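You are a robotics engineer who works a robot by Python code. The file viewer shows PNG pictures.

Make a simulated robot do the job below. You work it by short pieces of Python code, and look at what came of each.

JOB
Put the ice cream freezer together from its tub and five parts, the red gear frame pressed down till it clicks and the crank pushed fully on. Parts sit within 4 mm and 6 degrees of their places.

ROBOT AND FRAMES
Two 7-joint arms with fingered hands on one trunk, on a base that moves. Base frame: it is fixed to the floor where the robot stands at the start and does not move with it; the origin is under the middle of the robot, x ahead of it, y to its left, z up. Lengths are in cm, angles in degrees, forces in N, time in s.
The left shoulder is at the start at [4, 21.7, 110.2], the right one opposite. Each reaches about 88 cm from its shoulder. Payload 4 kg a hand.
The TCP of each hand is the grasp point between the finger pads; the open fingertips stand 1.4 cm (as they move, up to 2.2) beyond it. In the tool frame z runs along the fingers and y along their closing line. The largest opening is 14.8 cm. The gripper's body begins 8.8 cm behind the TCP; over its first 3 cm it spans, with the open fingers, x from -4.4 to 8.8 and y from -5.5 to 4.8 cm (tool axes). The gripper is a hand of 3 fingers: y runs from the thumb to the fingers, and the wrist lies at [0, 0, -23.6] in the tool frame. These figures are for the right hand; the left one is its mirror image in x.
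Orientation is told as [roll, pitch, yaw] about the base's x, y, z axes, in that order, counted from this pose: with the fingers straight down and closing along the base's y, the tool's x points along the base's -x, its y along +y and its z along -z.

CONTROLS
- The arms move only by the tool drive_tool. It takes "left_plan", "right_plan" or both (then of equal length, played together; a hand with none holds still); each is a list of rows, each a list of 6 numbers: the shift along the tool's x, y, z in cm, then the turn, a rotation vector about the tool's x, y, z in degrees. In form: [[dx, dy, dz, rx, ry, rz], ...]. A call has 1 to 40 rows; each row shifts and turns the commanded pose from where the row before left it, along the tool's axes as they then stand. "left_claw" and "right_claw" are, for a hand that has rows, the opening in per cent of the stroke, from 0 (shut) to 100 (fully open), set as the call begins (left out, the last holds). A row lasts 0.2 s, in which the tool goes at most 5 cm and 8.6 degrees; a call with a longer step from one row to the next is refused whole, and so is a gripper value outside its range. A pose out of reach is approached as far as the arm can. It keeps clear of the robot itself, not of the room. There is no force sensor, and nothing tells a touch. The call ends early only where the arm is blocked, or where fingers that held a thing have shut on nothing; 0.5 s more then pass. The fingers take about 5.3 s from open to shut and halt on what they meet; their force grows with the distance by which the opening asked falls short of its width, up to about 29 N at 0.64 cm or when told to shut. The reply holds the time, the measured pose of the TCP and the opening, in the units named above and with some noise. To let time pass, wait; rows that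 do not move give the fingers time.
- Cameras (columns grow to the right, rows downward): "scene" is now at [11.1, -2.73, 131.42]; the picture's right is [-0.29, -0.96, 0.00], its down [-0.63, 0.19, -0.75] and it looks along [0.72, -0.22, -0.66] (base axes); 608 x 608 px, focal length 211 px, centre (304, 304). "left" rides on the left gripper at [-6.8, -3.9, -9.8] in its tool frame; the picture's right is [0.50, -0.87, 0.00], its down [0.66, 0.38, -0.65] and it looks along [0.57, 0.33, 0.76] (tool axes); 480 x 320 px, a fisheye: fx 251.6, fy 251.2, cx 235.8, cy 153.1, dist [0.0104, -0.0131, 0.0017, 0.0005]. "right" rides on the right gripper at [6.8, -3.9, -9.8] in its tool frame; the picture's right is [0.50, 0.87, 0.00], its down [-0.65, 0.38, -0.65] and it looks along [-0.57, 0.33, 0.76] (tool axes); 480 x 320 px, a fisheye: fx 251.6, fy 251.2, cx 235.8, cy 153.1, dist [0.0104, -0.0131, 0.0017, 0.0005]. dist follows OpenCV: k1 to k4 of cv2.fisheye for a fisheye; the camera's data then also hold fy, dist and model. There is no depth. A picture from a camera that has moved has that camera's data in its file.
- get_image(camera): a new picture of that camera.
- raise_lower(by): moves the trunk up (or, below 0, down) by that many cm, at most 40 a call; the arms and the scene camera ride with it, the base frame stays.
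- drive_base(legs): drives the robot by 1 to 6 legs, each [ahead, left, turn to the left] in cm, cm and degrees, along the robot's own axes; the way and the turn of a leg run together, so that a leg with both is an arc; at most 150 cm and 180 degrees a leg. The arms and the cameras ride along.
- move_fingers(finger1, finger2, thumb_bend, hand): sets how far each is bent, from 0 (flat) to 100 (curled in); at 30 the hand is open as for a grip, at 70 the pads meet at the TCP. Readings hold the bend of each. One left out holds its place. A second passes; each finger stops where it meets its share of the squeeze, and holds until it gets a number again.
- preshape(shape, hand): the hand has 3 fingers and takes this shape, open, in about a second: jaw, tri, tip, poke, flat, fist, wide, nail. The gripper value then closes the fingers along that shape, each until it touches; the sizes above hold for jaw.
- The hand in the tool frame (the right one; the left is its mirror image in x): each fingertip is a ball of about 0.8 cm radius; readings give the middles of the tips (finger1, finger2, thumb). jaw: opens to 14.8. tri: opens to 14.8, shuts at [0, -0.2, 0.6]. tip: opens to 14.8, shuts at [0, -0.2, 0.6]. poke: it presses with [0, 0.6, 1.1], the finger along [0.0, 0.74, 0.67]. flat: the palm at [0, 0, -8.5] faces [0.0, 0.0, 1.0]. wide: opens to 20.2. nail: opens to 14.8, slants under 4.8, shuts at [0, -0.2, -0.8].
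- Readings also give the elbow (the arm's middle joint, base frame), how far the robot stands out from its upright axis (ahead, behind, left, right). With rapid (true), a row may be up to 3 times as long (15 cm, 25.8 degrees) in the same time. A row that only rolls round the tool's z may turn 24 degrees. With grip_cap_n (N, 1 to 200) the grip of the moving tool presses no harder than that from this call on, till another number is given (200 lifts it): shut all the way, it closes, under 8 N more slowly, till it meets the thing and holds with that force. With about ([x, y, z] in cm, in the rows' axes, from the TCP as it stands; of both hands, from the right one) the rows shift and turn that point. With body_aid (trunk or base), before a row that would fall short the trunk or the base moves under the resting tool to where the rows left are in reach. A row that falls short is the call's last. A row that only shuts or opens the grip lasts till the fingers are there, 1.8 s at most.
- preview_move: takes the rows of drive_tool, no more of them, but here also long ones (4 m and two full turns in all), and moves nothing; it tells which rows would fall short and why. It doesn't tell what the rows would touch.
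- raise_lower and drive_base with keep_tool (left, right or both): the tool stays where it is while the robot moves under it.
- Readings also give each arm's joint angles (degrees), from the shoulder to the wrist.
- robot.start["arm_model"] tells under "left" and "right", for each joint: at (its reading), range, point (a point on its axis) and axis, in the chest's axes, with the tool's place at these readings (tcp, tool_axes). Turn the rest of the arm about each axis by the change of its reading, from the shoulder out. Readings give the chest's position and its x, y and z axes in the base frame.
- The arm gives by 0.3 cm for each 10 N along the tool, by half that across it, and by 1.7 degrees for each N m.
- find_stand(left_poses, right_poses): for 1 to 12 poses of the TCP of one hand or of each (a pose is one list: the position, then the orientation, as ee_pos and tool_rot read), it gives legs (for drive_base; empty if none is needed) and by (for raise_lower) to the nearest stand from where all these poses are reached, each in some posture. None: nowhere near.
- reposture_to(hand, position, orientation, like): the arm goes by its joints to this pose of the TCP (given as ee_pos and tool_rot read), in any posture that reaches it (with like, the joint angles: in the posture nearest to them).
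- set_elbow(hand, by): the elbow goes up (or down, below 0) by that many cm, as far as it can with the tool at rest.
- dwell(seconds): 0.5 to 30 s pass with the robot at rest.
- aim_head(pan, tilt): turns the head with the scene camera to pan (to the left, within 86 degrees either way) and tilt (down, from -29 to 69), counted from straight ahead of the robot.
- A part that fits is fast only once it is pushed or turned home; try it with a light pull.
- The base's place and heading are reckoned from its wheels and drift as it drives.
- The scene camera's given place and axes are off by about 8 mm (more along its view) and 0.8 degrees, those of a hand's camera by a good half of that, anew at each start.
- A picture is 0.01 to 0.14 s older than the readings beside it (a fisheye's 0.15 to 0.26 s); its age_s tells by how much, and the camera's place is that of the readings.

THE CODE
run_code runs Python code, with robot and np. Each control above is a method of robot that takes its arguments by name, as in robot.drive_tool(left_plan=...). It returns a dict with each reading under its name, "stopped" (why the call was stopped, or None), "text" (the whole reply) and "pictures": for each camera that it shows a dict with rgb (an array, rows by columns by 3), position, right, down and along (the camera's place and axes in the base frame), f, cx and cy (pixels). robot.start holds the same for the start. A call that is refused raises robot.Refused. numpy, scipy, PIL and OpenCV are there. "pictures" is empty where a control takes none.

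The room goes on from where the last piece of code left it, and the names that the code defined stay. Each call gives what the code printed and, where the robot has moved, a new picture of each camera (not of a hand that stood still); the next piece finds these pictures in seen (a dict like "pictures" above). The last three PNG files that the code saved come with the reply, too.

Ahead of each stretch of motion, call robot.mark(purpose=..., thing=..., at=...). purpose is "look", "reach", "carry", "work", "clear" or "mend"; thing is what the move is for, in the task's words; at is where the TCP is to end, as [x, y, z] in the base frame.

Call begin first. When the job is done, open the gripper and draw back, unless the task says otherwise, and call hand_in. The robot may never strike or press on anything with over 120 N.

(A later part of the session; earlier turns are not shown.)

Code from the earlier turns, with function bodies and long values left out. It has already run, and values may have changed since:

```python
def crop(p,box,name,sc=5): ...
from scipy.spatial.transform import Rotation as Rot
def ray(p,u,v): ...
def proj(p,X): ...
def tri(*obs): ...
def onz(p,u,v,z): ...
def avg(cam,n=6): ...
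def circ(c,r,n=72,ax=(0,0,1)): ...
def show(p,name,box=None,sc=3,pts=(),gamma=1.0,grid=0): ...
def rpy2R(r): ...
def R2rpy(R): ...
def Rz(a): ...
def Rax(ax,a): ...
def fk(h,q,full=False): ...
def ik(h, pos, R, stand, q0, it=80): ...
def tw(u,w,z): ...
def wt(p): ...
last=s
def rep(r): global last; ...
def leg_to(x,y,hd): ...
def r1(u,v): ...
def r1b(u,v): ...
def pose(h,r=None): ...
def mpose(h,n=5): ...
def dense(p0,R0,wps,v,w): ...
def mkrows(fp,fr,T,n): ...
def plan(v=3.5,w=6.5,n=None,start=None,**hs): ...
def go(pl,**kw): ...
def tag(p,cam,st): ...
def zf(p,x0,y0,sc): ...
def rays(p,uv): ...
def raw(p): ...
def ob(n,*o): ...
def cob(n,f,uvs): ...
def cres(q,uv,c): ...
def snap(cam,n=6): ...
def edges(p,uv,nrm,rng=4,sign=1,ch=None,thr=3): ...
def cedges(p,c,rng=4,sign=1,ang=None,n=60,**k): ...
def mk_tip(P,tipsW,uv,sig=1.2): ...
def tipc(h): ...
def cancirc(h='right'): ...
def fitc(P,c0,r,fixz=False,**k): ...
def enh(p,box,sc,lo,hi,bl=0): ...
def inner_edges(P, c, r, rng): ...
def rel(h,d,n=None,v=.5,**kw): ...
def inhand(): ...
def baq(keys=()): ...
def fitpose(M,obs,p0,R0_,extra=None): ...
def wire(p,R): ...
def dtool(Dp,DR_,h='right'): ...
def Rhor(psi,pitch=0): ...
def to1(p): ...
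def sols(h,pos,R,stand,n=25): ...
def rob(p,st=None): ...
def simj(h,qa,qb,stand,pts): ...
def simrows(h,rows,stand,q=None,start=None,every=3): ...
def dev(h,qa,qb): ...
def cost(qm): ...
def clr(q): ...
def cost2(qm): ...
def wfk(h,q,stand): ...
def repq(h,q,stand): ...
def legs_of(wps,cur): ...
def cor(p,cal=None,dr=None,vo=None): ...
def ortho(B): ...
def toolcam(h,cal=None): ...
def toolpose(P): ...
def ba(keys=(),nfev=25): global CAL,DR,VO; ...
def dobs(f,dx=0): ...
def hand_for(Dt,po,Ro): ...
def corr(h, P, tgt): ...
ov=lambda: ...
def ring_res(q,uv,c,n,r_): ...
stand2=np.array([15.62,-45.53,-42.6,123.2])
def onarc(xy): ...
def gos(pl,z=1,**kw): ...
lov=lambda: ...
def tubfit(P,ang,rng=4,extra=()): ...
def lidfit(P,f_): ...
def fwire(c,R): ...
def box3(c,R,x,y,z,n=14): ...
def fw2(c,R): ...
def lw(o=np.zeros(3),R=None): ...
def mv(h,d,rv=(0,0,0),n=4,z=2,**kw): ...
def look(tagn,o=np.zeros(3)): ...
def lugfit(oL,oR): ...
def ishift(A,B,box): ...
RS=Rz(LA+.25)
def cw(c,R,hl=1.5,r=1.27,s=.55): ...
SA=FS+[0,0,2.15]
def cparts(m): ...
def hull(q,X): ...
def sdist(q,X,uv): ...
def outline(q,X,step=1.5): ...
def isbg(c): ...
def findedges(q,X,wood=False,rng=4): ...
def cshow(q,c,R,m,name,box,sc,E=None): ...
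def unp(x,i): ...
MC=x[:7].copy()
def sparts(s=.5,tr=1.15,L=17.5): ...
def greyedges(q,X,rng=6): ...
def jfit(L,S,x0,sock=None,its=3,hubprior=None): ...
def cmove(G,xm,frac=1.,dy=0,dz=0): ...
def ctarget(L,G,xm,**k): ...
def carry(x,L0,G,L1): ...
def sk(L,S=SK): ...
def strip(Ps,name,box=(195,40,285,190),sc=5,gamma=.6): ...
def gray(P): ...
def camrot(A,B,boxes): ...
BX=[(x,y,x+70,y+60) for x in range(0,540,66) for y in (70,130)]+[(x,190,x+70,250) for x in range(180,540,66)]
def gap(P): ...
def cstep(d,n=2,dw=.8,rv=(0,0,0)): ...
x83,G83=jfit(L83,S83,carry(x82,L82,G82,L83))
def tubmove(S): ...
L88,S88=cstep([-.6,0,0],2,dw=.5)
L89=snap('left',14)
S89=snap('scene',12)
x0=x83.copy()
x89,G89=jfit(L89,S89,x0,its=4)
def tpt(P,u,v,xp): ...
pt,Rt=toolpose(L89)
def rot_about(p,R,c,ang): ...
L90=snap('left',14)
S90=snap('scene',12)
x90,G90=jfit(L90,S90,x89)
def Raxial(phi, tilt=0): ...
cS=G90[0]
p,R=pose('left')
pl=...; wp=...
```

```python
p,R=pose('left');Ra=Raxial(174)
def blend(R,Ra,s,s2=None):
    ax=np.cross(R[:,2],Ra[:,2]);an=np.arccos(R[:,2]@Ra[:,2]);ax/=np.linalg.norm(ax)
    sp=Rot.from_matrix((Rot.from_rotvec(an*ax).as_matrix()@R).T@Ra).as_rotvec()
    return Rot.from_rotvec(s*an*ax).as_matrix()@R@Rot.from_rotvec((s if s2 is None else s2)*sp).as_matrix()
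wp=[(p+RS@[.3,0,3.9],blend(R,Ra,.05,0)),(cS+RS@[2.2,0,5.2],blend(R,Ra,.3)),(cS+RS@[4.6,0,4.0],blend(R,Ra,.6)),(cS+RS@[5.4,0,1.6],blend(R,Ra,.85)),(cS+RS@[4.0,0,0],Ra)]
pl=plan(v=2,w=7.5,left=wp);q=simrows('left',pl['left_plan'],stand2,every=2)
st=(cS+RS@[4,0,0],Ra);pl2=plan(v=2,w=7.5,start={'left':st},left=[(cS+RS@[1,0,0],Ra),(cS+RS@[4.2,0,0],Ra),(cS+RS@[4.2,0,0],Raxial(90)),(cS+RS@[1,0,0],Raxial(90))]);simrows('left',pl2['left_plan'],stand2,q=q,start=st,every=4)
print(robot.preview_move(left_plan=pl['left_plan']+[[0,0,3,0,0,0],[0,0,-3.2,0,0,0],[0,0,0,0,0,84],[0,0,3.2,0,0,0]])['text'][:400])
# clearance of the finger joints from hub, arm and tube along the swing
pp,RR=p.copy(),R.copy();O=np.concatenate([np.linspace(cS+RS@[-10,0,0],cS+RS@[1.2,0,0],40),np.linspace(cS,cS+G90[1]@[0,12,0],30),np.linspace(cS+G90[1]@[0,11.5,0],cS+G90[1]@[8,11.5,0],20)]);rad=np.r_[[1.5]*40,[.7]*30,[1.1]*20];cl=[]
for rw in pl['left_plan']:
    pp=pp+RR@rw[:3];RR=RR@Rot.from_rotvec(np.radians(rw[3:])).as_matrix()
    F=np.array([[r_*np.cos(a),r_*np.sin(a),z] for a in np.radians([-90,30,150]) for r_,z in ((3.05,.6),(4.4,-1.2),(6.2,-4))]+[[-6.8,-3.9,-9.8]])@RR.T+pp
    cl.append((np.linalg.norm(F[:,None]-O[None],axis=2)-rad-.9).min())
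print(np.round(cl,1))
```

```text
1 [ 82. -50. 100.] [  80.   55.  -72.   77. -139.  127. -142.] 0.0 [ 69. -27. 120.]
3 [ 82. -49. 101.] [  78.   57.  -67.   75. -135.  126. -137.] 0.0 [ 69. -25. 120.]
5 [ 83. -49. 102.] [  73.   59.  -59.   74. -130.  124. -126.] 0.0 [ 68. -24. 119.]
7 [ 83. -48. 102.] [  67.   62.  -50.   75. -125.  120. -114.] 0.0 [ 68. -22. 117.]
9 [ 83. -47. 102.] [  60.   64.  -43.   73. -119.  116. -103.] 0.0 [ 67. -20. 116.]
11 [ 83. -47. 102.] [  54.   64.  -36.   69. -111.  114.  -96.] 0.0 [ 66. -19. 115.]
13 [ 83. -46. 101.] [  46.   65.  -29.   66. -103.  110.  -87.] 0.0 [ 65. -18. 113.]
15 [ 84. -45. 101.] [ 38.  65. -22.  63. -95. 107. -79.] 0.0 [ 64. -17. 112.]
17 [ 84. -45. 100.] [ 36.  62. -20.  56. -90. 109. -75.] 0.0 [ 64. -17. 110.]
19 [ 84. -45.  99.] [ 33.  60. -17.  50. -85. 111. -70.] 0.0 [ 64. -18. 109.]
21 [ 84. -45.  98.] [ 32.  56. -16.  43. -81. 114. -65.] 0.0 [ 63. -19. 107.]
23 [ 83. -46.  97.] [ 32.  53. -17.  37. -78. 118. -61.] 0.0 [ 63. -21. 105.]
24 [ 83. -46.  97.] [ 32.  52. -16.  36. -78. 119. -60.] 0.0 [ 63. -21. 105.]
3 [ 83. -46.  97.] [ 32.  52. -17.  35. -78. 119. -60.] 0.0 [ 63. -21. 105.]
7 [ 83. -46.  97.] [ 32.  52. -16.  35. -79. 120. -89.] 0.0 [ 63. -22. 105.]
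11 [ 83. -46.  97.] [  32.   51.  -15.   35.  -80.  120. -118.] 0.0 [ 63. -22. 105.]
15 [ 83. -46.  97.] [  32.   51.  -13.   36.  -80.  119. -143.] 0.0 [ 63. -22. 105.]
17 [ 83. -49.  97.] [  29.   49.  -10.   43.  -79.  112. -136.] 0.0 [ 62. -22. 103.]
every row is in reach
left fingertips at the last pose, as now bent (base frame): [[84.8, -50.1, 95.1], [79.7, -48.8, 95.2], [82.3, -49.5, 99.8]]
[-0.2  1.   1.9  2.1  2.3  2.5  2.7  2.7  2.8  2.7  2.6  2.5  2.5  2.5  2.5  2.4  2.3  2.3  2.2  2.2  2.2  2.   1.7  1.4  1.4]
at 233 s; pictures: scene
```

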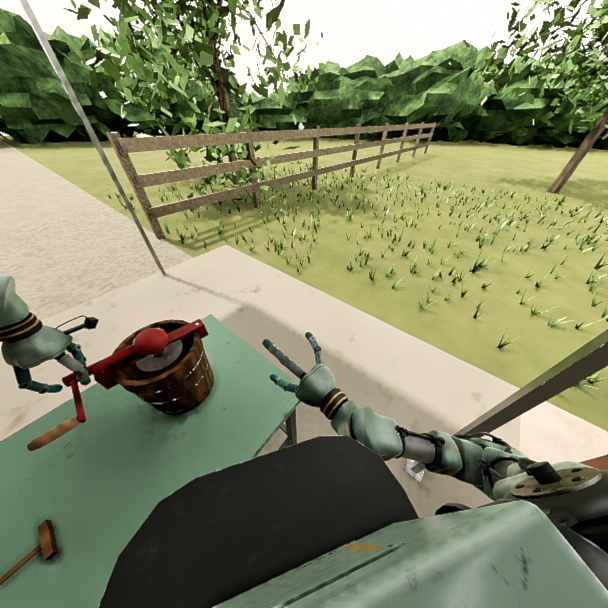

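```python
robot.mark(purpose='mend',thing='crank',at=(cS+RS@[1,0,0]).tolist())
wp[-1]=(cS+RS@[3.5,0,0],Ra)
go(plan(v=2,w=7.5,left=wp));rep(robot.dwell(seconds=.6))
L91=snap('left',14);S91=snap('scene',12)
pt,Rt=toolpose(L91);print(RS.T@(pt-cS),Rot.from_matrix(Rt@Ra.T).as_rotvec(degrees=True)@RS)
def ov(L,G,name='c.png',box=None,sc=2.5):
    q=cor(L);c,R,cs,Rs=G;W=[X@R.T+c for X in cparts(MC)]+[X@Rs.T+cs for X in sparts()]
    return show(q,name,box,sc,gamma=.7,pts=[np.concatenate([q['position']+rays(q,outline(q,X,2.5)[0]) for X in W])])
ov(L91,G90,'a.png');show(cor(S91),'b.png',(0,330,150,480),7,gamma=.7);e1=show(cor(L91),'c.png',(150,20,330,180),7,gamma=.6)
```

```text
stopped: None t 238.9 base [15.34, -45.69, -42.7] chest [15.6, -45.47, 123.23]
  left [83.12, -46.55, 96.69] [-91.0, 83.8, -16.5] w 4.58 q [31.8, 52.6, -19.7, 37.6, -72.4, 115.7, -59.0] elbow [62.98, -21.31, 105.24]
  right [41.73, -80.02, 99.94] [-71.3, -89.5, 53.5] w 14.74 q [7.3, 37.7, -52.5, 139.1, 125.4, 53.8, 138.0] elbow [-6.11, -82.99, 93.11]
stopped: None t 239.5 base [15.34, -45.69, -42.7] chest [15.6, -45.47, 123.23]
  left [83.1, -46.56, 96.66] [-91.2, 83.7, -16.8] w 4.58 q [31.8, 52.6, -19.7, 37.6, -72.4, 115.7, -59.1] elbow [62.98, -21.31, 105.24]
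  right [41.73, -80.02, 99.93] [-71.7, -89.5, 53.9] w 14.74 q [7.3, 37.7, -52.5, 139.1, 125.4, 53.8, 138.0] elbow [-6.11, -82.99, 93.11]
[ 3.43 -0.17 -0.15] [-0.22  0.09  0.06]
at 239 s; pictures: scene, left, a.png, b.png, c.png
```

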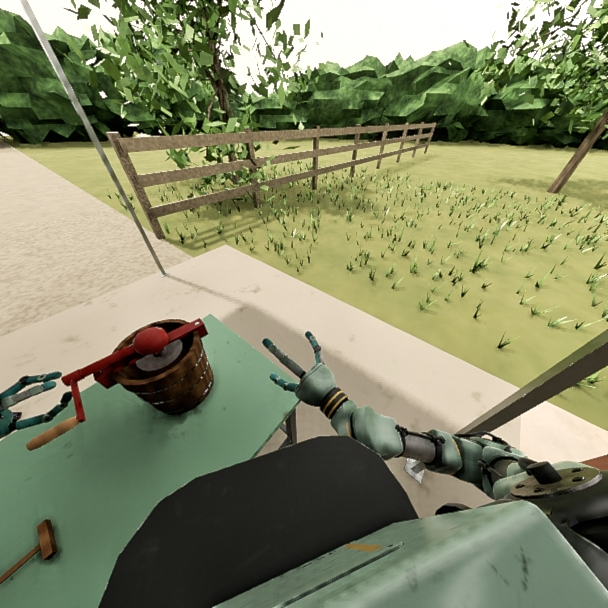

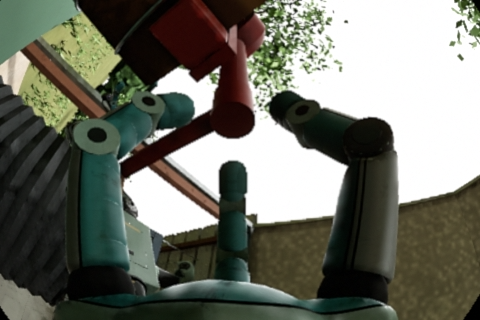

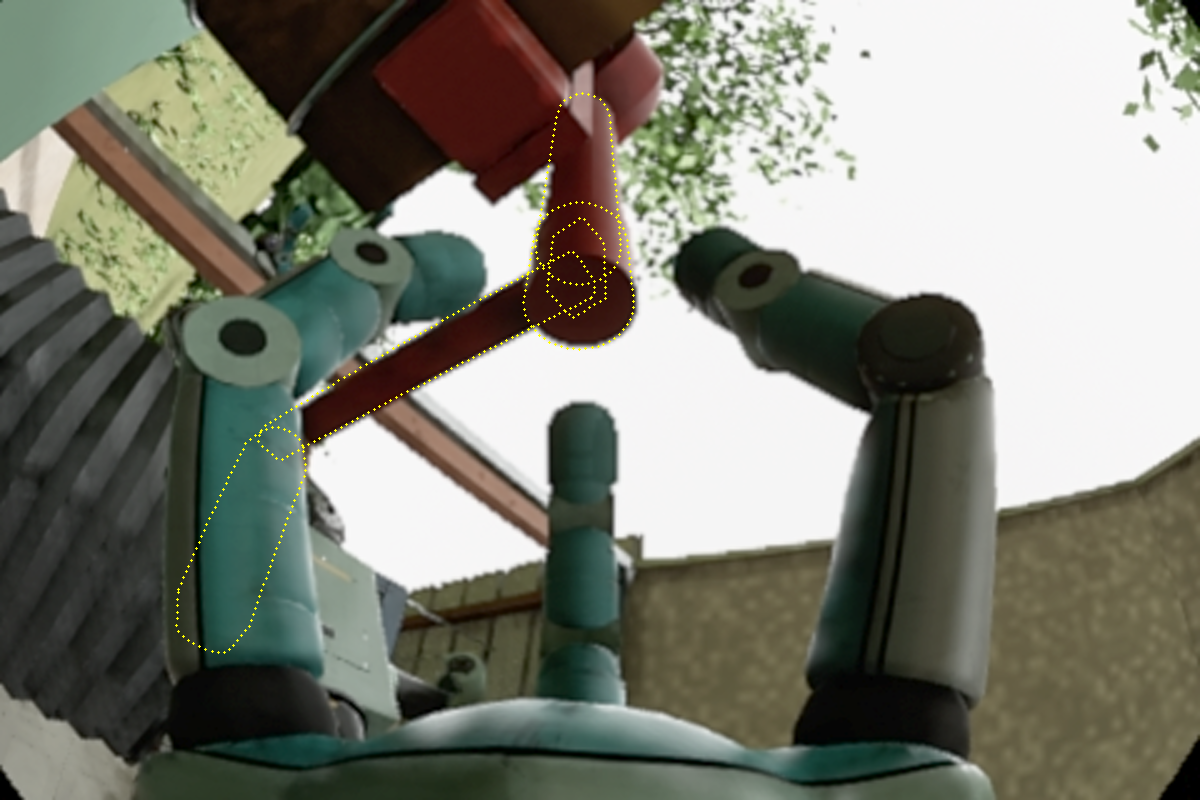

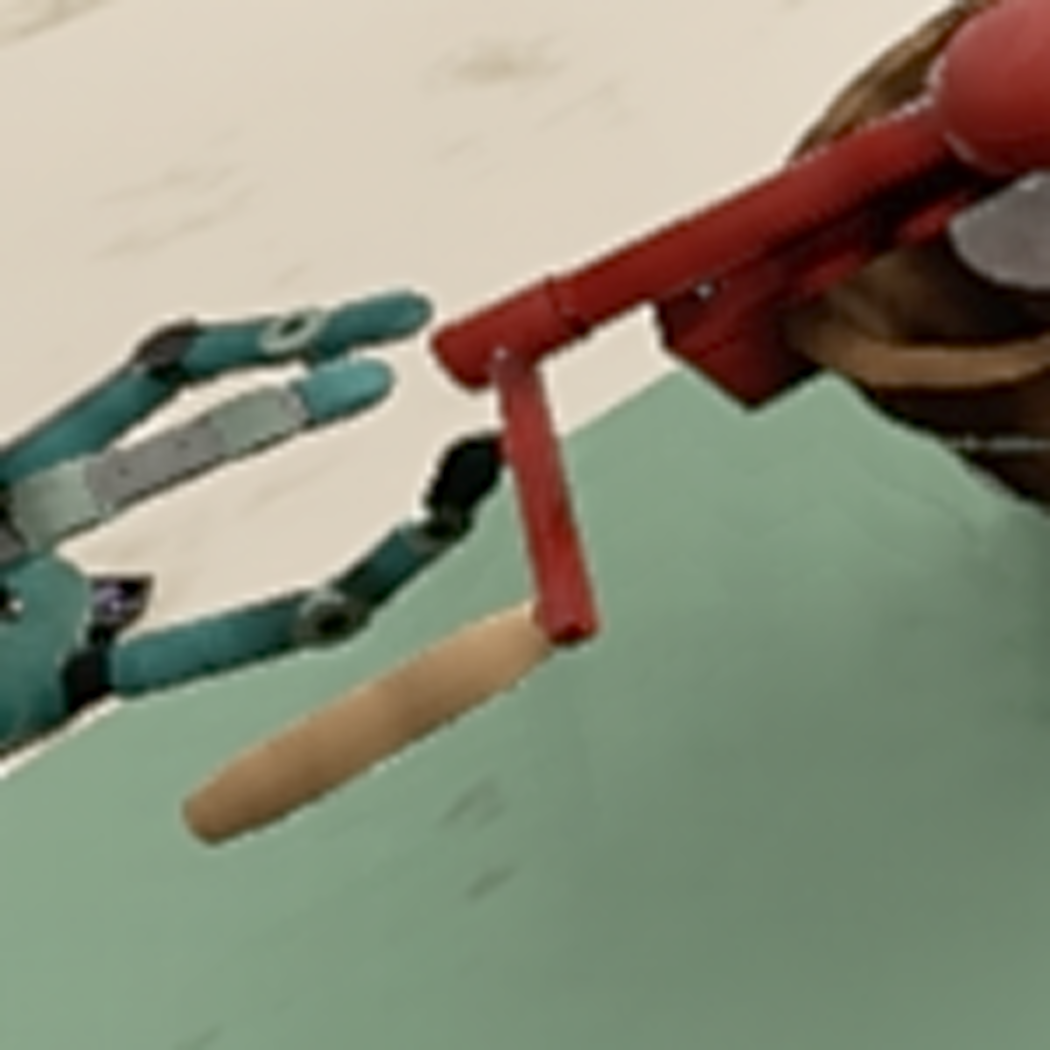

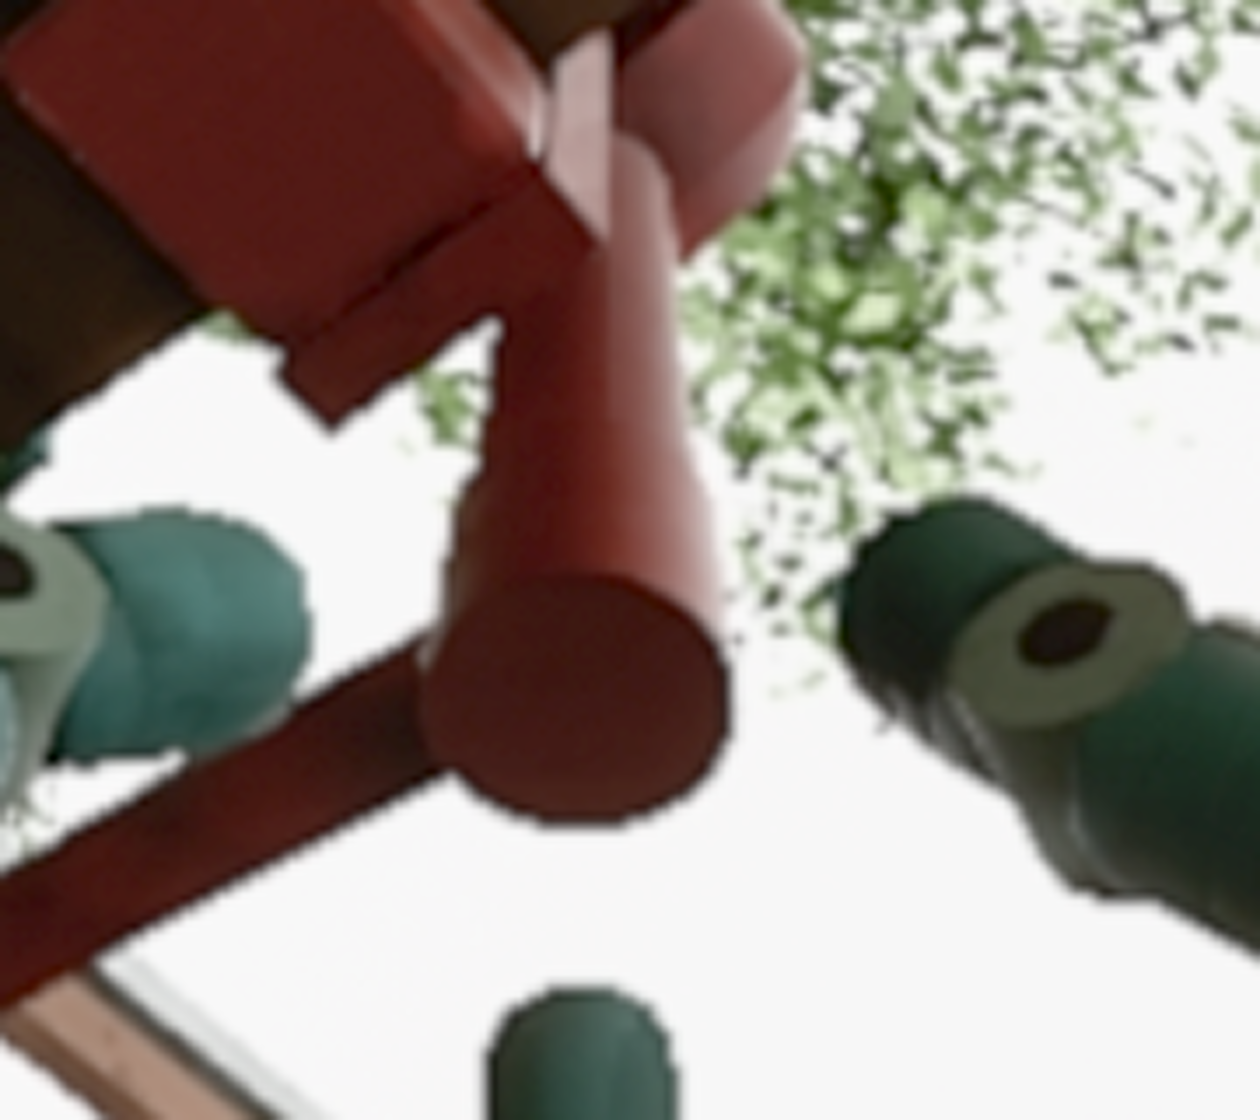

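```python
def onx(o,x):
    p_,d=ray(*o);p_=RS.T@(p_-SA);d=RS.T@d;return p_+d*(x-p_[0])/d[0]
a,b=onx(e1(330,434),13.85),onx(e1(607,246),13.85);print('bar edge',a,b,np.degrees(np.arctan2((a-b)[2],(a-b)[1])))
a,b=onx(e1(100,955),16.9),onx(e1(450,772),16.9);print('arm edge',a,b,np.degrees(np.arctan2((a-b)[2],(a-b)[1])))
p,R=pose('left')
go(plan(n=4,left=[(p+RS@[-2.5,.12,.08],R)]),left_claw=26);rep(robot.dwell(seconds=.6))
L92=snap('left',14);S92=snap('scene',12)
pt,Rt=toolpose(L92);print(RS.T@(pt-cS),Rot.from_matrix(Rt@Ra.T).as_rotvec(degrees=True)@RS)
q=cor(L92);c,R_,cs,Rs=G90
show(q,'a.png',(150,40,330,200),7,gamma=.6,pts=[circ(cS+RS@[1.51,0,0],1.28,50,RS[:,0]),circ(pt-Rt[:,2]*((cS+RS@[1.51,0,0]-pt)@RS[:,0]),1.28,50,Rt[:,2])]);show(cor(S92),'b.png',(0,330,150,480),7,gamma=.7)
```

```text
bar edge [13.85  1.32 -1.92] [13.85 -2.11 -1.86] -1.0607580551953997
arm edge [16.9   5.88  0.15] [16.9   1.44  0.54] -5.010727058356168
stopped: None t 240.8 base [15.34, -45.69, -42.7] chest [15.59, -45.45, 123.2]
  left [82.36, -48.82, 96.89] [-91.3, 83.7, -16.9] w 3.86 q [28.5, 50.9, -14.3, 44.8, -72.5, 109.1, -52.1] elbow [61.88, -20.71, 103.44]
  right [41.72, -80.01, 99.96] [-74.8, -89.5, 57.1] w 14.74 q [7.4, 37.7, -52.5, 139.2, 125.4, 53.9, 137.9] elbow [-6.23, -82.8, 93.28]
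stopped: None t 241.4 base [15.34, -45.69, -42.7] chest [15.59, -45.47, 123.2]
  left [82.37, -48.82, 96.89] [-91.2, 83.7, -16.8] w 3.85 q [28.5, 50.9, -14.3, 44.8, -72.5, 109.1, -52.1] elbow [61.88, -20.71, 103.44]
  right [41.72, -80.02, 99.93] [-71.7, -89.6, 53.8] w 14.74 q [7.3, 37.7, -52.5, 139.2, 125.4, 53.9, 137.9] elbow [-6.23, -82.8, 93.28]
[ 0.97  0.19 -0.13] [-0.33  0.14  0.06]
at 241 s; pictures: scene, left, a.png, b.png
```

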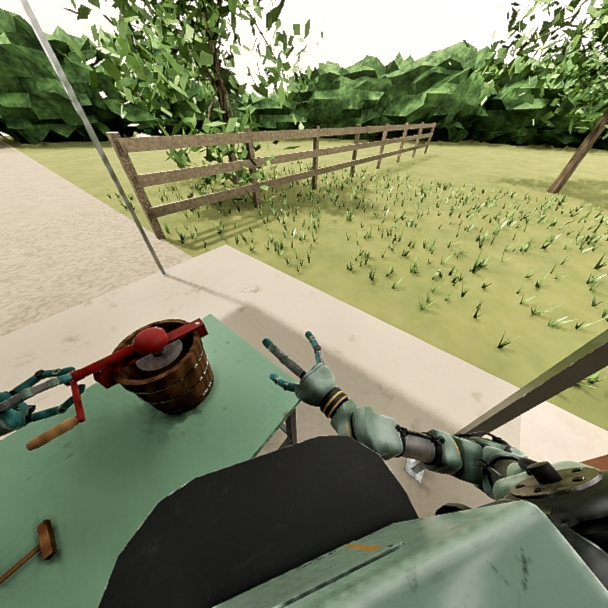

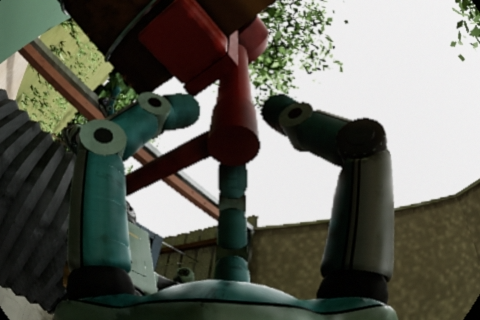

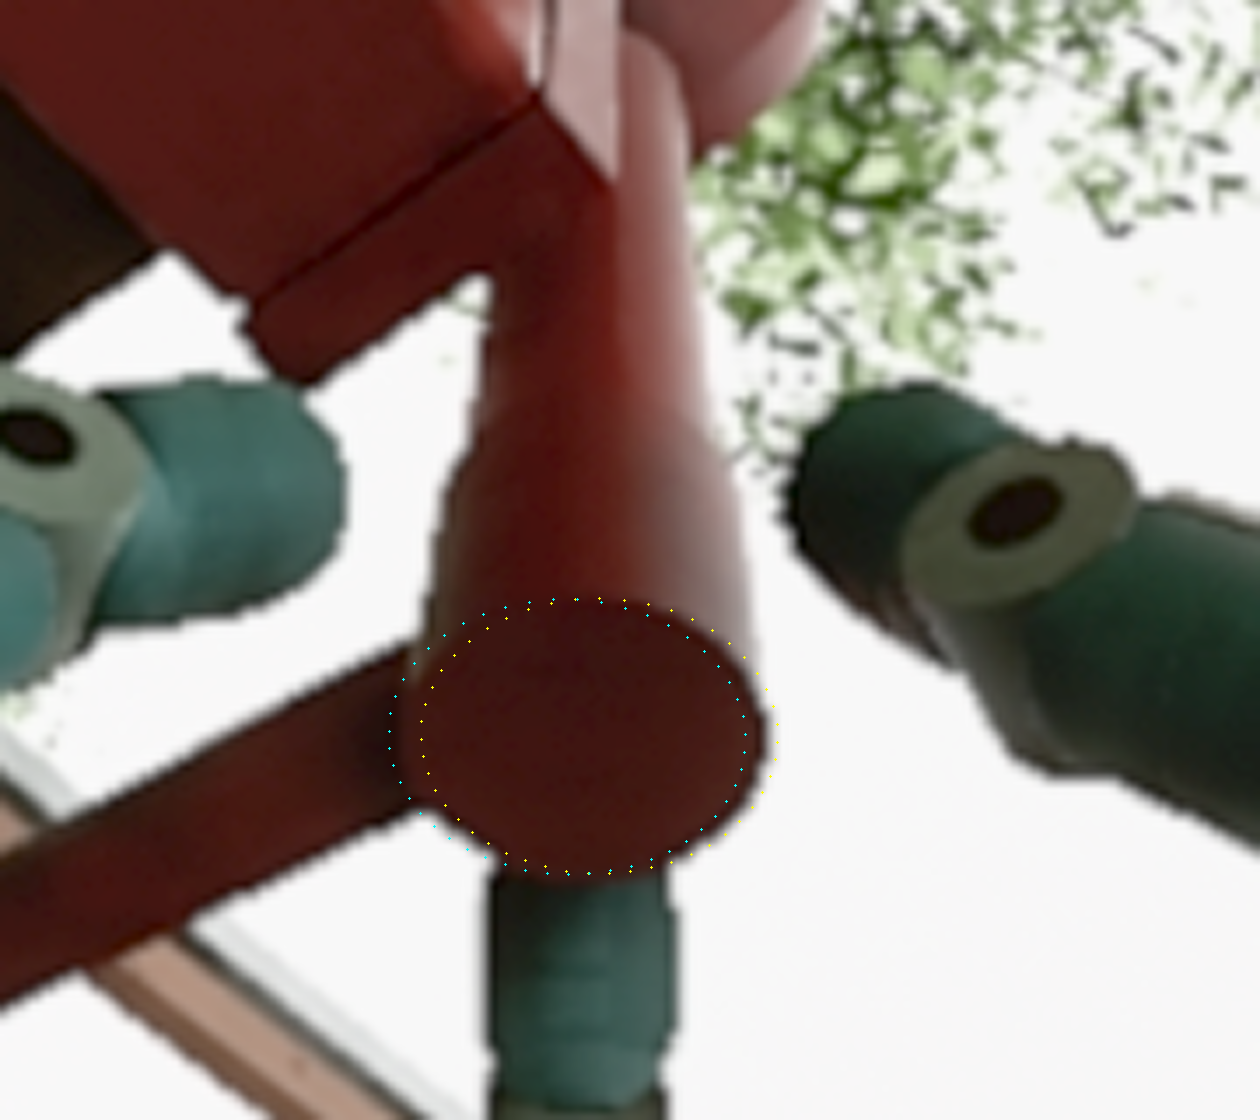

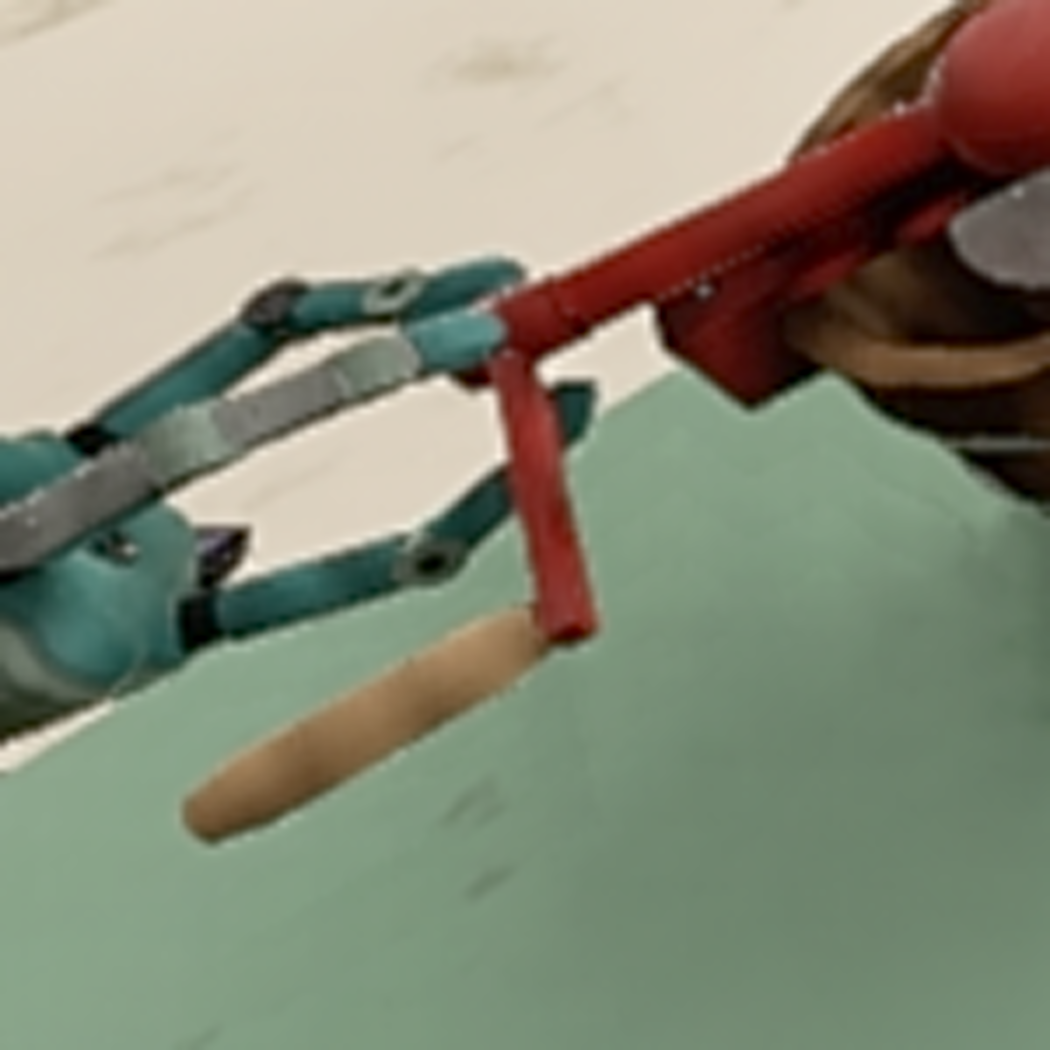

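```python
p,R=pose('left')
go(plan(n=1,left=[(p+RS@[0,-.06,.1],R)]),left_claw=12.5);rep(robot.dwell(seconds=.6))
L93=snap('left',14);S93=snap('scene',12);print(last['left_fingertips'],tipc('left'),'gauge',(RS.T@camrot(S92,S93,BX)).round(2))
pt,Rt=toolpose(L93);print(RS.T@(pt-cS),Rot.from_matrix(Rt@Ra.T).as_rotvec(degrees=True)@RS)
q=cor(L93)
show(q,'a.png',(150,40,330,200),7,gamma=.6,pts=[circ(cS+RS@[1.51,0,0],1.28,50,RS[:,0]),circ(pt-Rt[:,2]*((cS+RS@[1.51,0,0]-pt)@RS[:,0]),1.28,50,Rt[:,2])]);show(cor(S93),'b.png',(0,330,150,480),7,gamma=.7)
```

```text
stopped: None t 242.1 base [15.34, -45.69, -42.7] chest [15.59, -45.46, 123.2]
  left [82.36, -48.97, 96.85] [-91.2, 83.7, -16.8] w 2.18 q [28.6, 50.9, -14.3, 44.9, -72.5, 109.0, -51.9] elbow [62.17, -20.85, 103.8]
  right [41.72, -80.01, 99.94] [-72.3, -89.5, 54.6] w 14.74 q [7.3, 37.7, -52.5, 139.2, 125.4, 53.9, 137.9] elbow [-6.23, -82.8, 93.28]
stopped: None t 242.7 base [15.34, -45.69, -42.7] chest [15.6, -45.52, 123.2]
  left [82.37, -49.22, 96.82] [-90.7, 84.0, -16.4] w 2.42 q [28.6, 50.8, -14.3, 45.0, -72.5, 108.8, -51.8] elbow [62.19, -21.26, 103.63]
  right [41.79, -80.0, 99.9] [-71.6, -89.5, 53.9] w 14.74 q [7.3, 37.7, -52.5, 139.2, 125.4, 53.9, 137.9] elbow [-6.23, -82.8, 93.28]
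[[-1.57, 0.72, 0.49], [1.53, 0.61, 0.41], [-0.02, -1.59, 0.44]] [-0.04  0.07  1.66] gauge [ 0.08 -0.42 -0.4 ]
[ 0.67 -0.06  0.04] [-0.3   0.08  0.07]
at 243 s; pictures: scene, left, a.png, b.png
```

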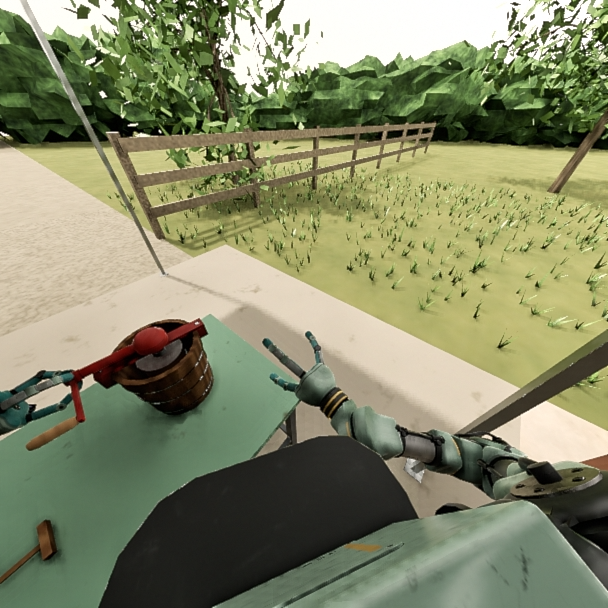

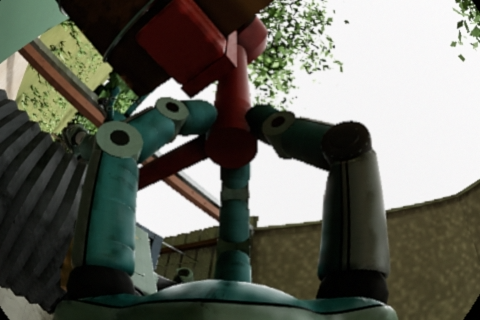

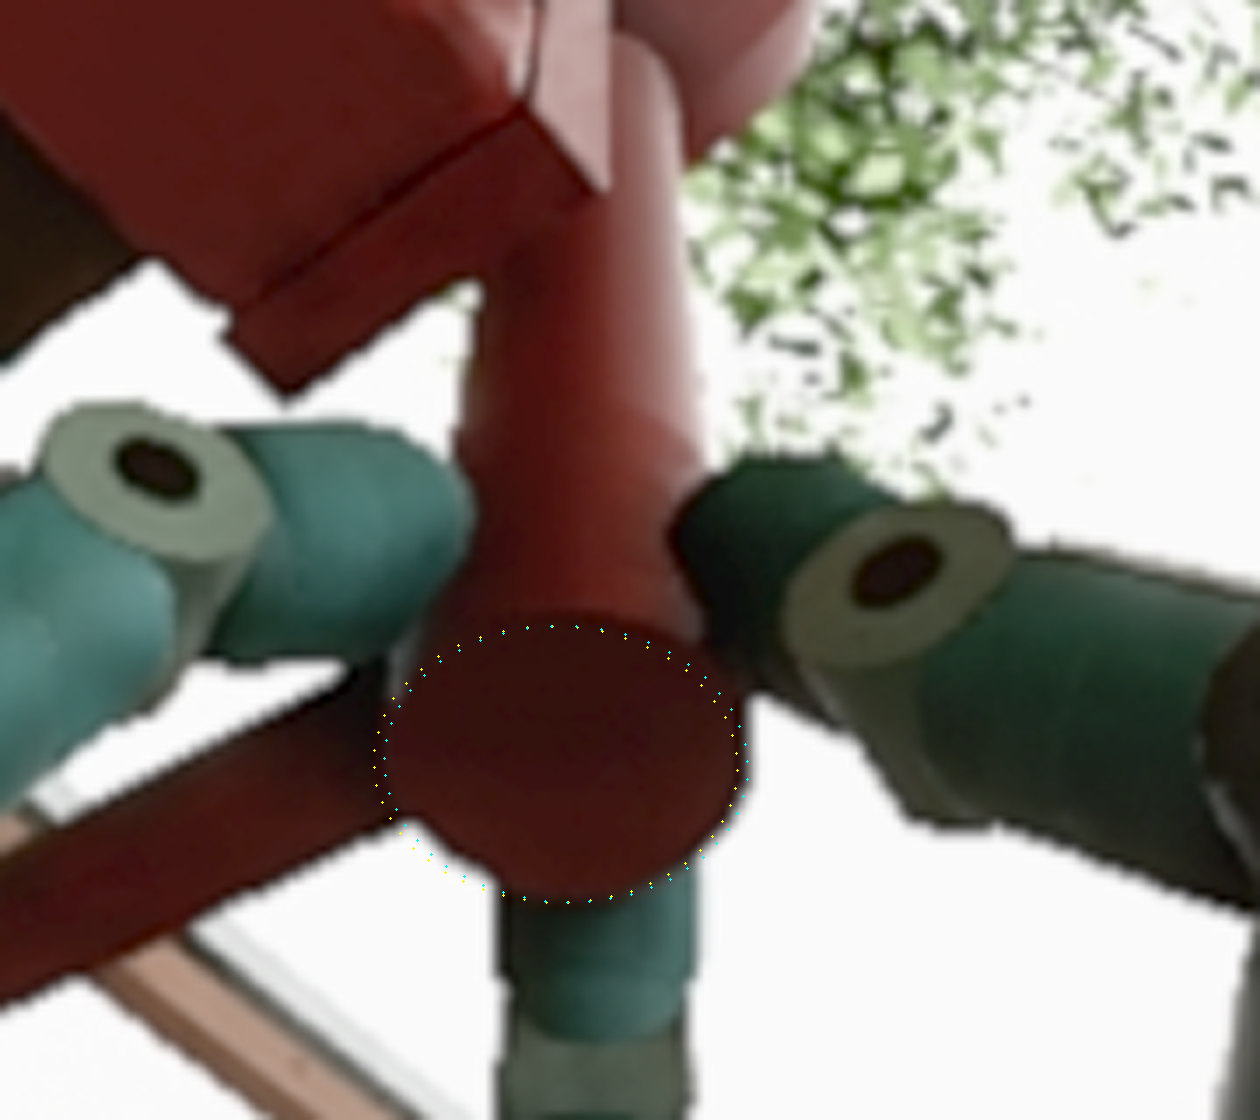

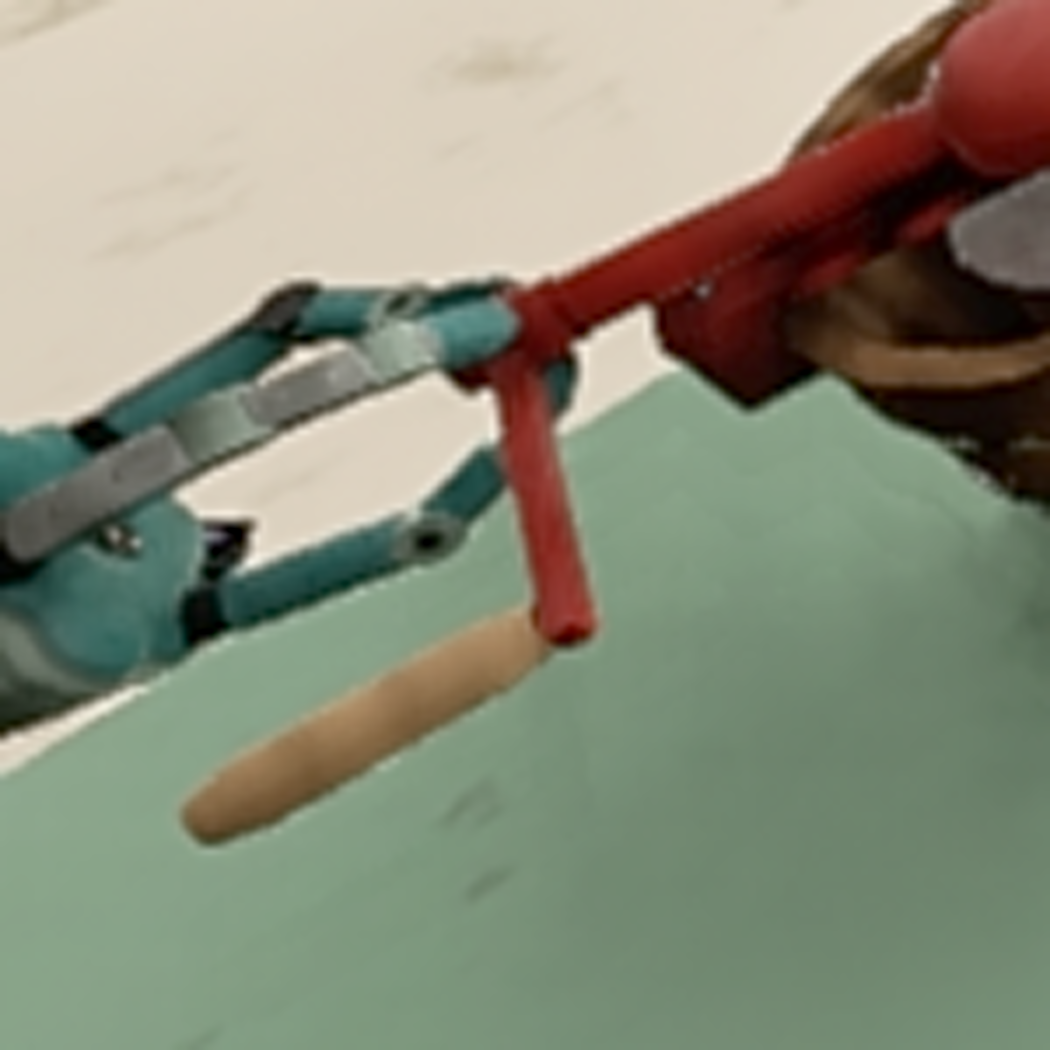

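```python
p,R=pose('left');Q=lambda a:Rot.from_rotvec(np.radians(a)*RS[:,0]).as_matrix()
go(plan(n=5,left=[(p+RS@[.1,0,0],Q(4)@R),(p+RS@[1.7,0,0],Q(6)@R)]));rep(robot.dwell(seconds=.6))
L94=snap('left',14);S94=snap('scene',12);print(last['left_fingertips'],tipc('left'),'gauge',(RS.T@camrot(S92,S94,BX)).round(2))
pt,Rt=toolpose(L94);print(RS.T@(pt-cS),Rot.from_matrix(Rt@Ra.T).as_rotvec(degrees=True)@RS)
show(cor(L94),'a.png',(150,40,330,200),7,gamma=.6);show(cor(S94),'b.png',(0,330,150,480),7,gamma=.7)
```

```text
stopped: None t 244.4 base [15.34, -45.69, -42.7] chest [15.57, -45.67, 123.25]
  left [82.84, -47.54, 96.97] [-81.5, 89.8, -6.7] w 2.46 q [29.3, 52.0, -15.8, 42.1, -72.4, 111.7, -48.6] elbow [62.21, -20.64, 104.41]
  right [41.81, -79.99, 99.89] [-70.0, -89.5, 52.5] w 14.74 q [7.3, 37.7, -52.5, 139.2, 125.4, 53.9, 137.9] elbow [-6.23, -82.8, 93.28]
stopped: None t 245.0 base [15.34, -45.68, -42.7] chest [15.58, -45.64, 123.25]
  left [82.84, -47.48, 96.98] [-81.9, 89.9, -7.2] w 2.47 q [29.4, 52.1, -15.8, 42.0, -72.5, 111.8, -48.7] elbow [62.21, -20.64, 104.41]
  right [41.82, -79.97, 99.89] [-70.4, -89.6, 52.7] w 14.74 q [7.3, 37.7, -52.5, 139.2, 125.4, 53.9, 137.9] elbow [-6.23, -82.8, 93.28]
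[[-1.69, 0.59, 0.5], [1.39, 0.69, 0.37], [0.0, -1.56, 0.28]] [-0.13  0.08  1.64] gauge [ 0.32 -0.26 -0.06]
[ 2.46 -0.06 -0.05] [5.8  0.01 0.48]
at 245 s; pictures: scene, left, a.png, b.png
```

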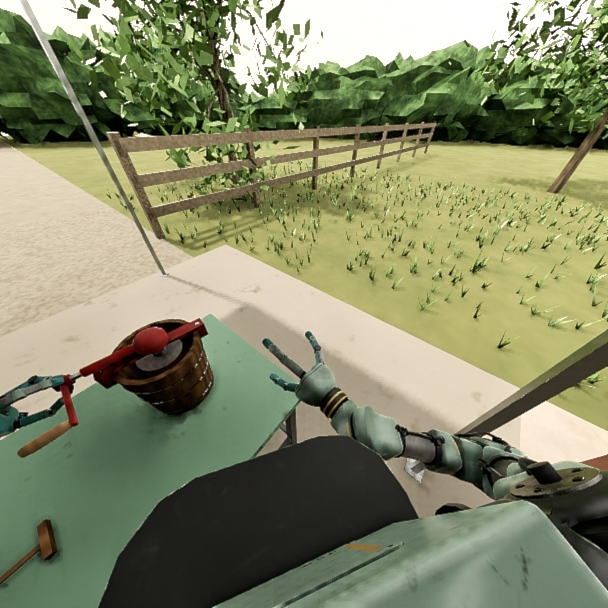

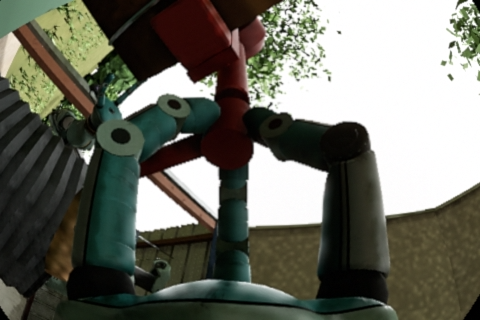

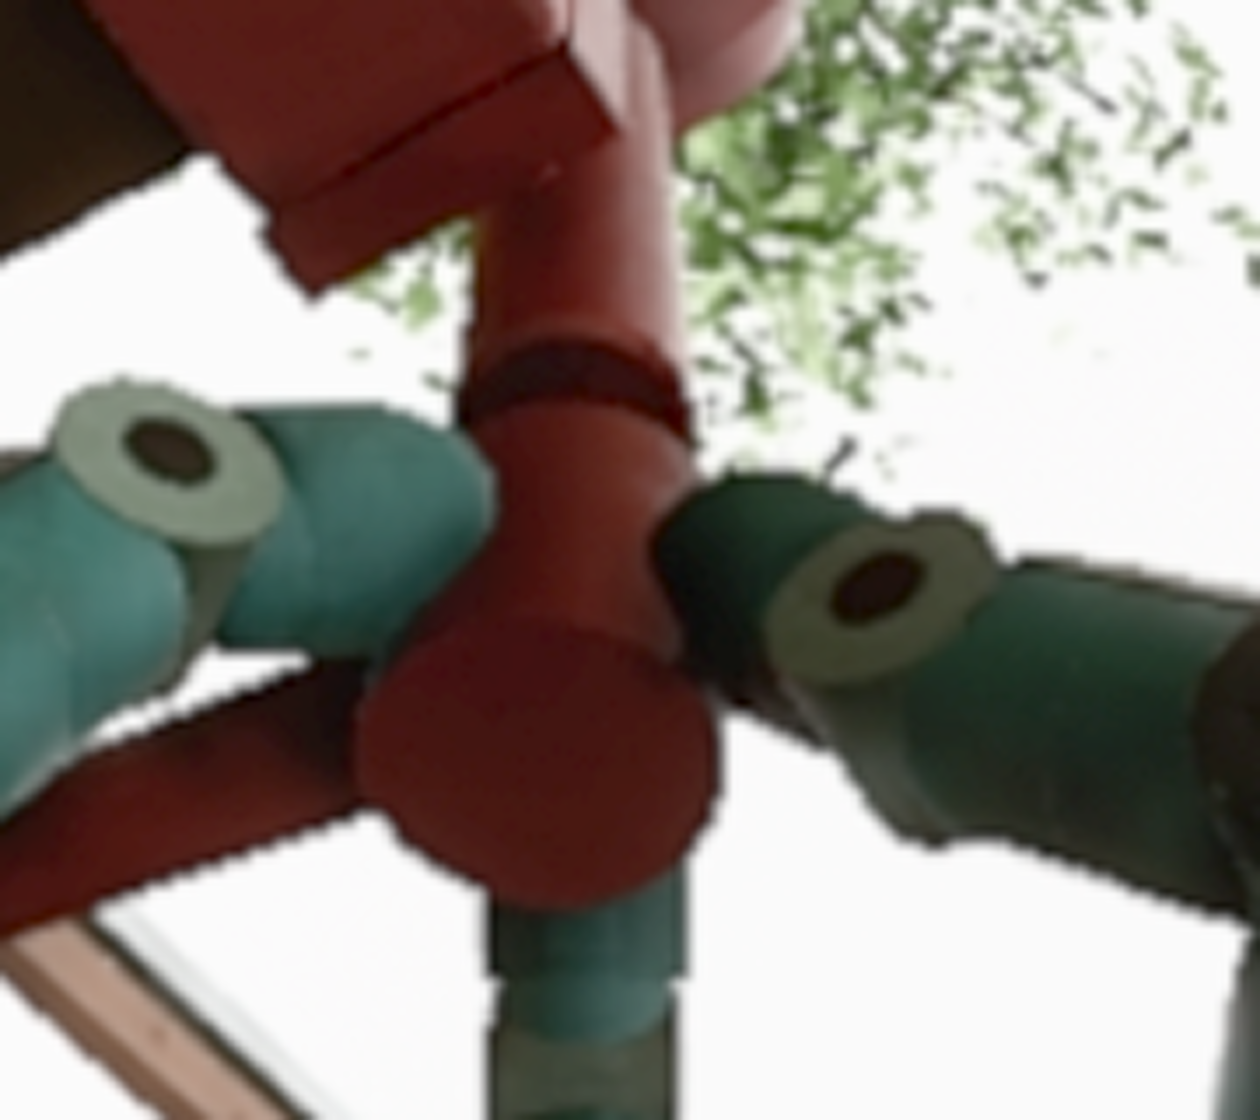

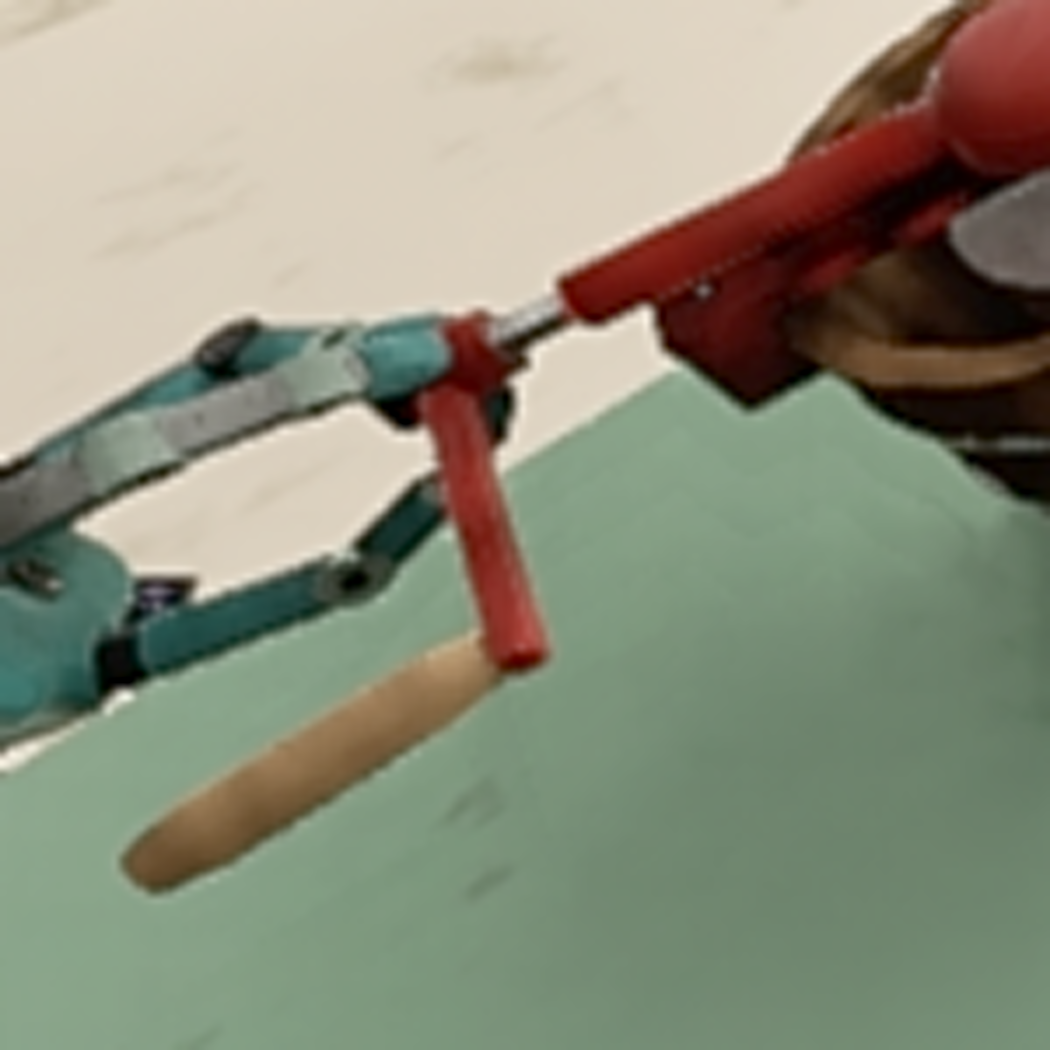

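```python
p,R=pose('left')
go(plan(n=4,left=[(p+RS@[1.7,0,-.12],R)]))
L95=snap('left',3);print(last['left_fingertips'])
if last['left_grip_width']>2.1:
    p,R=pose('left')
    go(plan(w=7.5,left=[(p,Q(-87)@R)]));rep(robot.dwell(seconds=.6))
L96=snap('left',14);S96=snap('scene',12);print(last['left_fingertips'],tipc('left'),'gauge',(RS.T@camrot(S92,S96,BX)).round(2))
pt,Rt=toolpose(L96);print(RS.T@(pt-cS),Rot.from_matrix(Rt@Ra.T).as_rotvec(degrees=True)@RS)
g1=show(cor(L96),'a.png',(130,30,330,200),6,gamma=.6);g2=show(cor(S96),'b.png',(0,330,150,480),7,gamma=.7)
```

```text
stopped: None t 246.3 base [15.34, -45.69, -42.7] chest [15.57, -45.45, 123.22]
  left [83.3, -45.81, 96.78] [-64.5, 89.9, 10.2] w 2.45 q [31.7, 52.8, -18.4, 36.7, -74.3, 117.3, -53.6] elbow [62.94, -21.04, 105.42]
  right [41.82, -79.96, 99.91] [-71.7, -89.5, 54.0] w 14.74 q [7.3, 37.7, -52.5, 139.2, 125.4, 53.9, 137.9] elbow [-6.23, -82.8, 93.28]
[[-1.64, 0.72, 0.57], [1.48, 0.71, 0.31], [-0.05, -1.39, 0.26]]
stopped: None t 249.8 base [15.34, -45.69, -42.7] chest [15.57, -45.44, 123.22]
  left [83.22, -45.69, 96.86] [-90.4, 3.0, -15.9] w 2.35 q [32.2, 52.0, -16.8, 35.2, -77.3, 119.8, -141.9] elbow [62.86, -21.61, 104.78]
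  right [41.81, -79.95, 99.91] [-71.7, -89.5, 54.1] w 14.74 q [7.3, 37.7, -52.5, 139.2, 125.4, 53.9, 137.9] elbow [-6.23, -82.8, 93.28]
stopped: None t 250.4 base [15.34, -45.69, -42.7] chest [15.58, -45.45, 123.22]
  left [83.23, -45.69, 96.86] [-90.4, 3.3, -16.0] w 2.34 q [32.2, 52.0, -16.9, 35.2, -77.3, 119.8, -141.8] elbow [62.86, -21.61, 104.78]
  right [41.82, -79.96, 99.9] [-71.2, -89.5, 53.6] w 14.74 q [7.3, 37.7, -52.5, 139.2, 125.4, 53.9, 137.9] elbow [-6.23, -82.8, 93.28]
[[-1.57, 1.03, 0.53], [1.56, 0.76, 0.51], [-0.05, -1.39, 0.26]] [-0.06  0.29  1.68] gauge [ 0.13  0.05 -0.04]
[ 4.14 -0.05 -0.03] [-80.75   0.44   0.12]
at 250 s; pictures: scene, left, a.png, b.png
```

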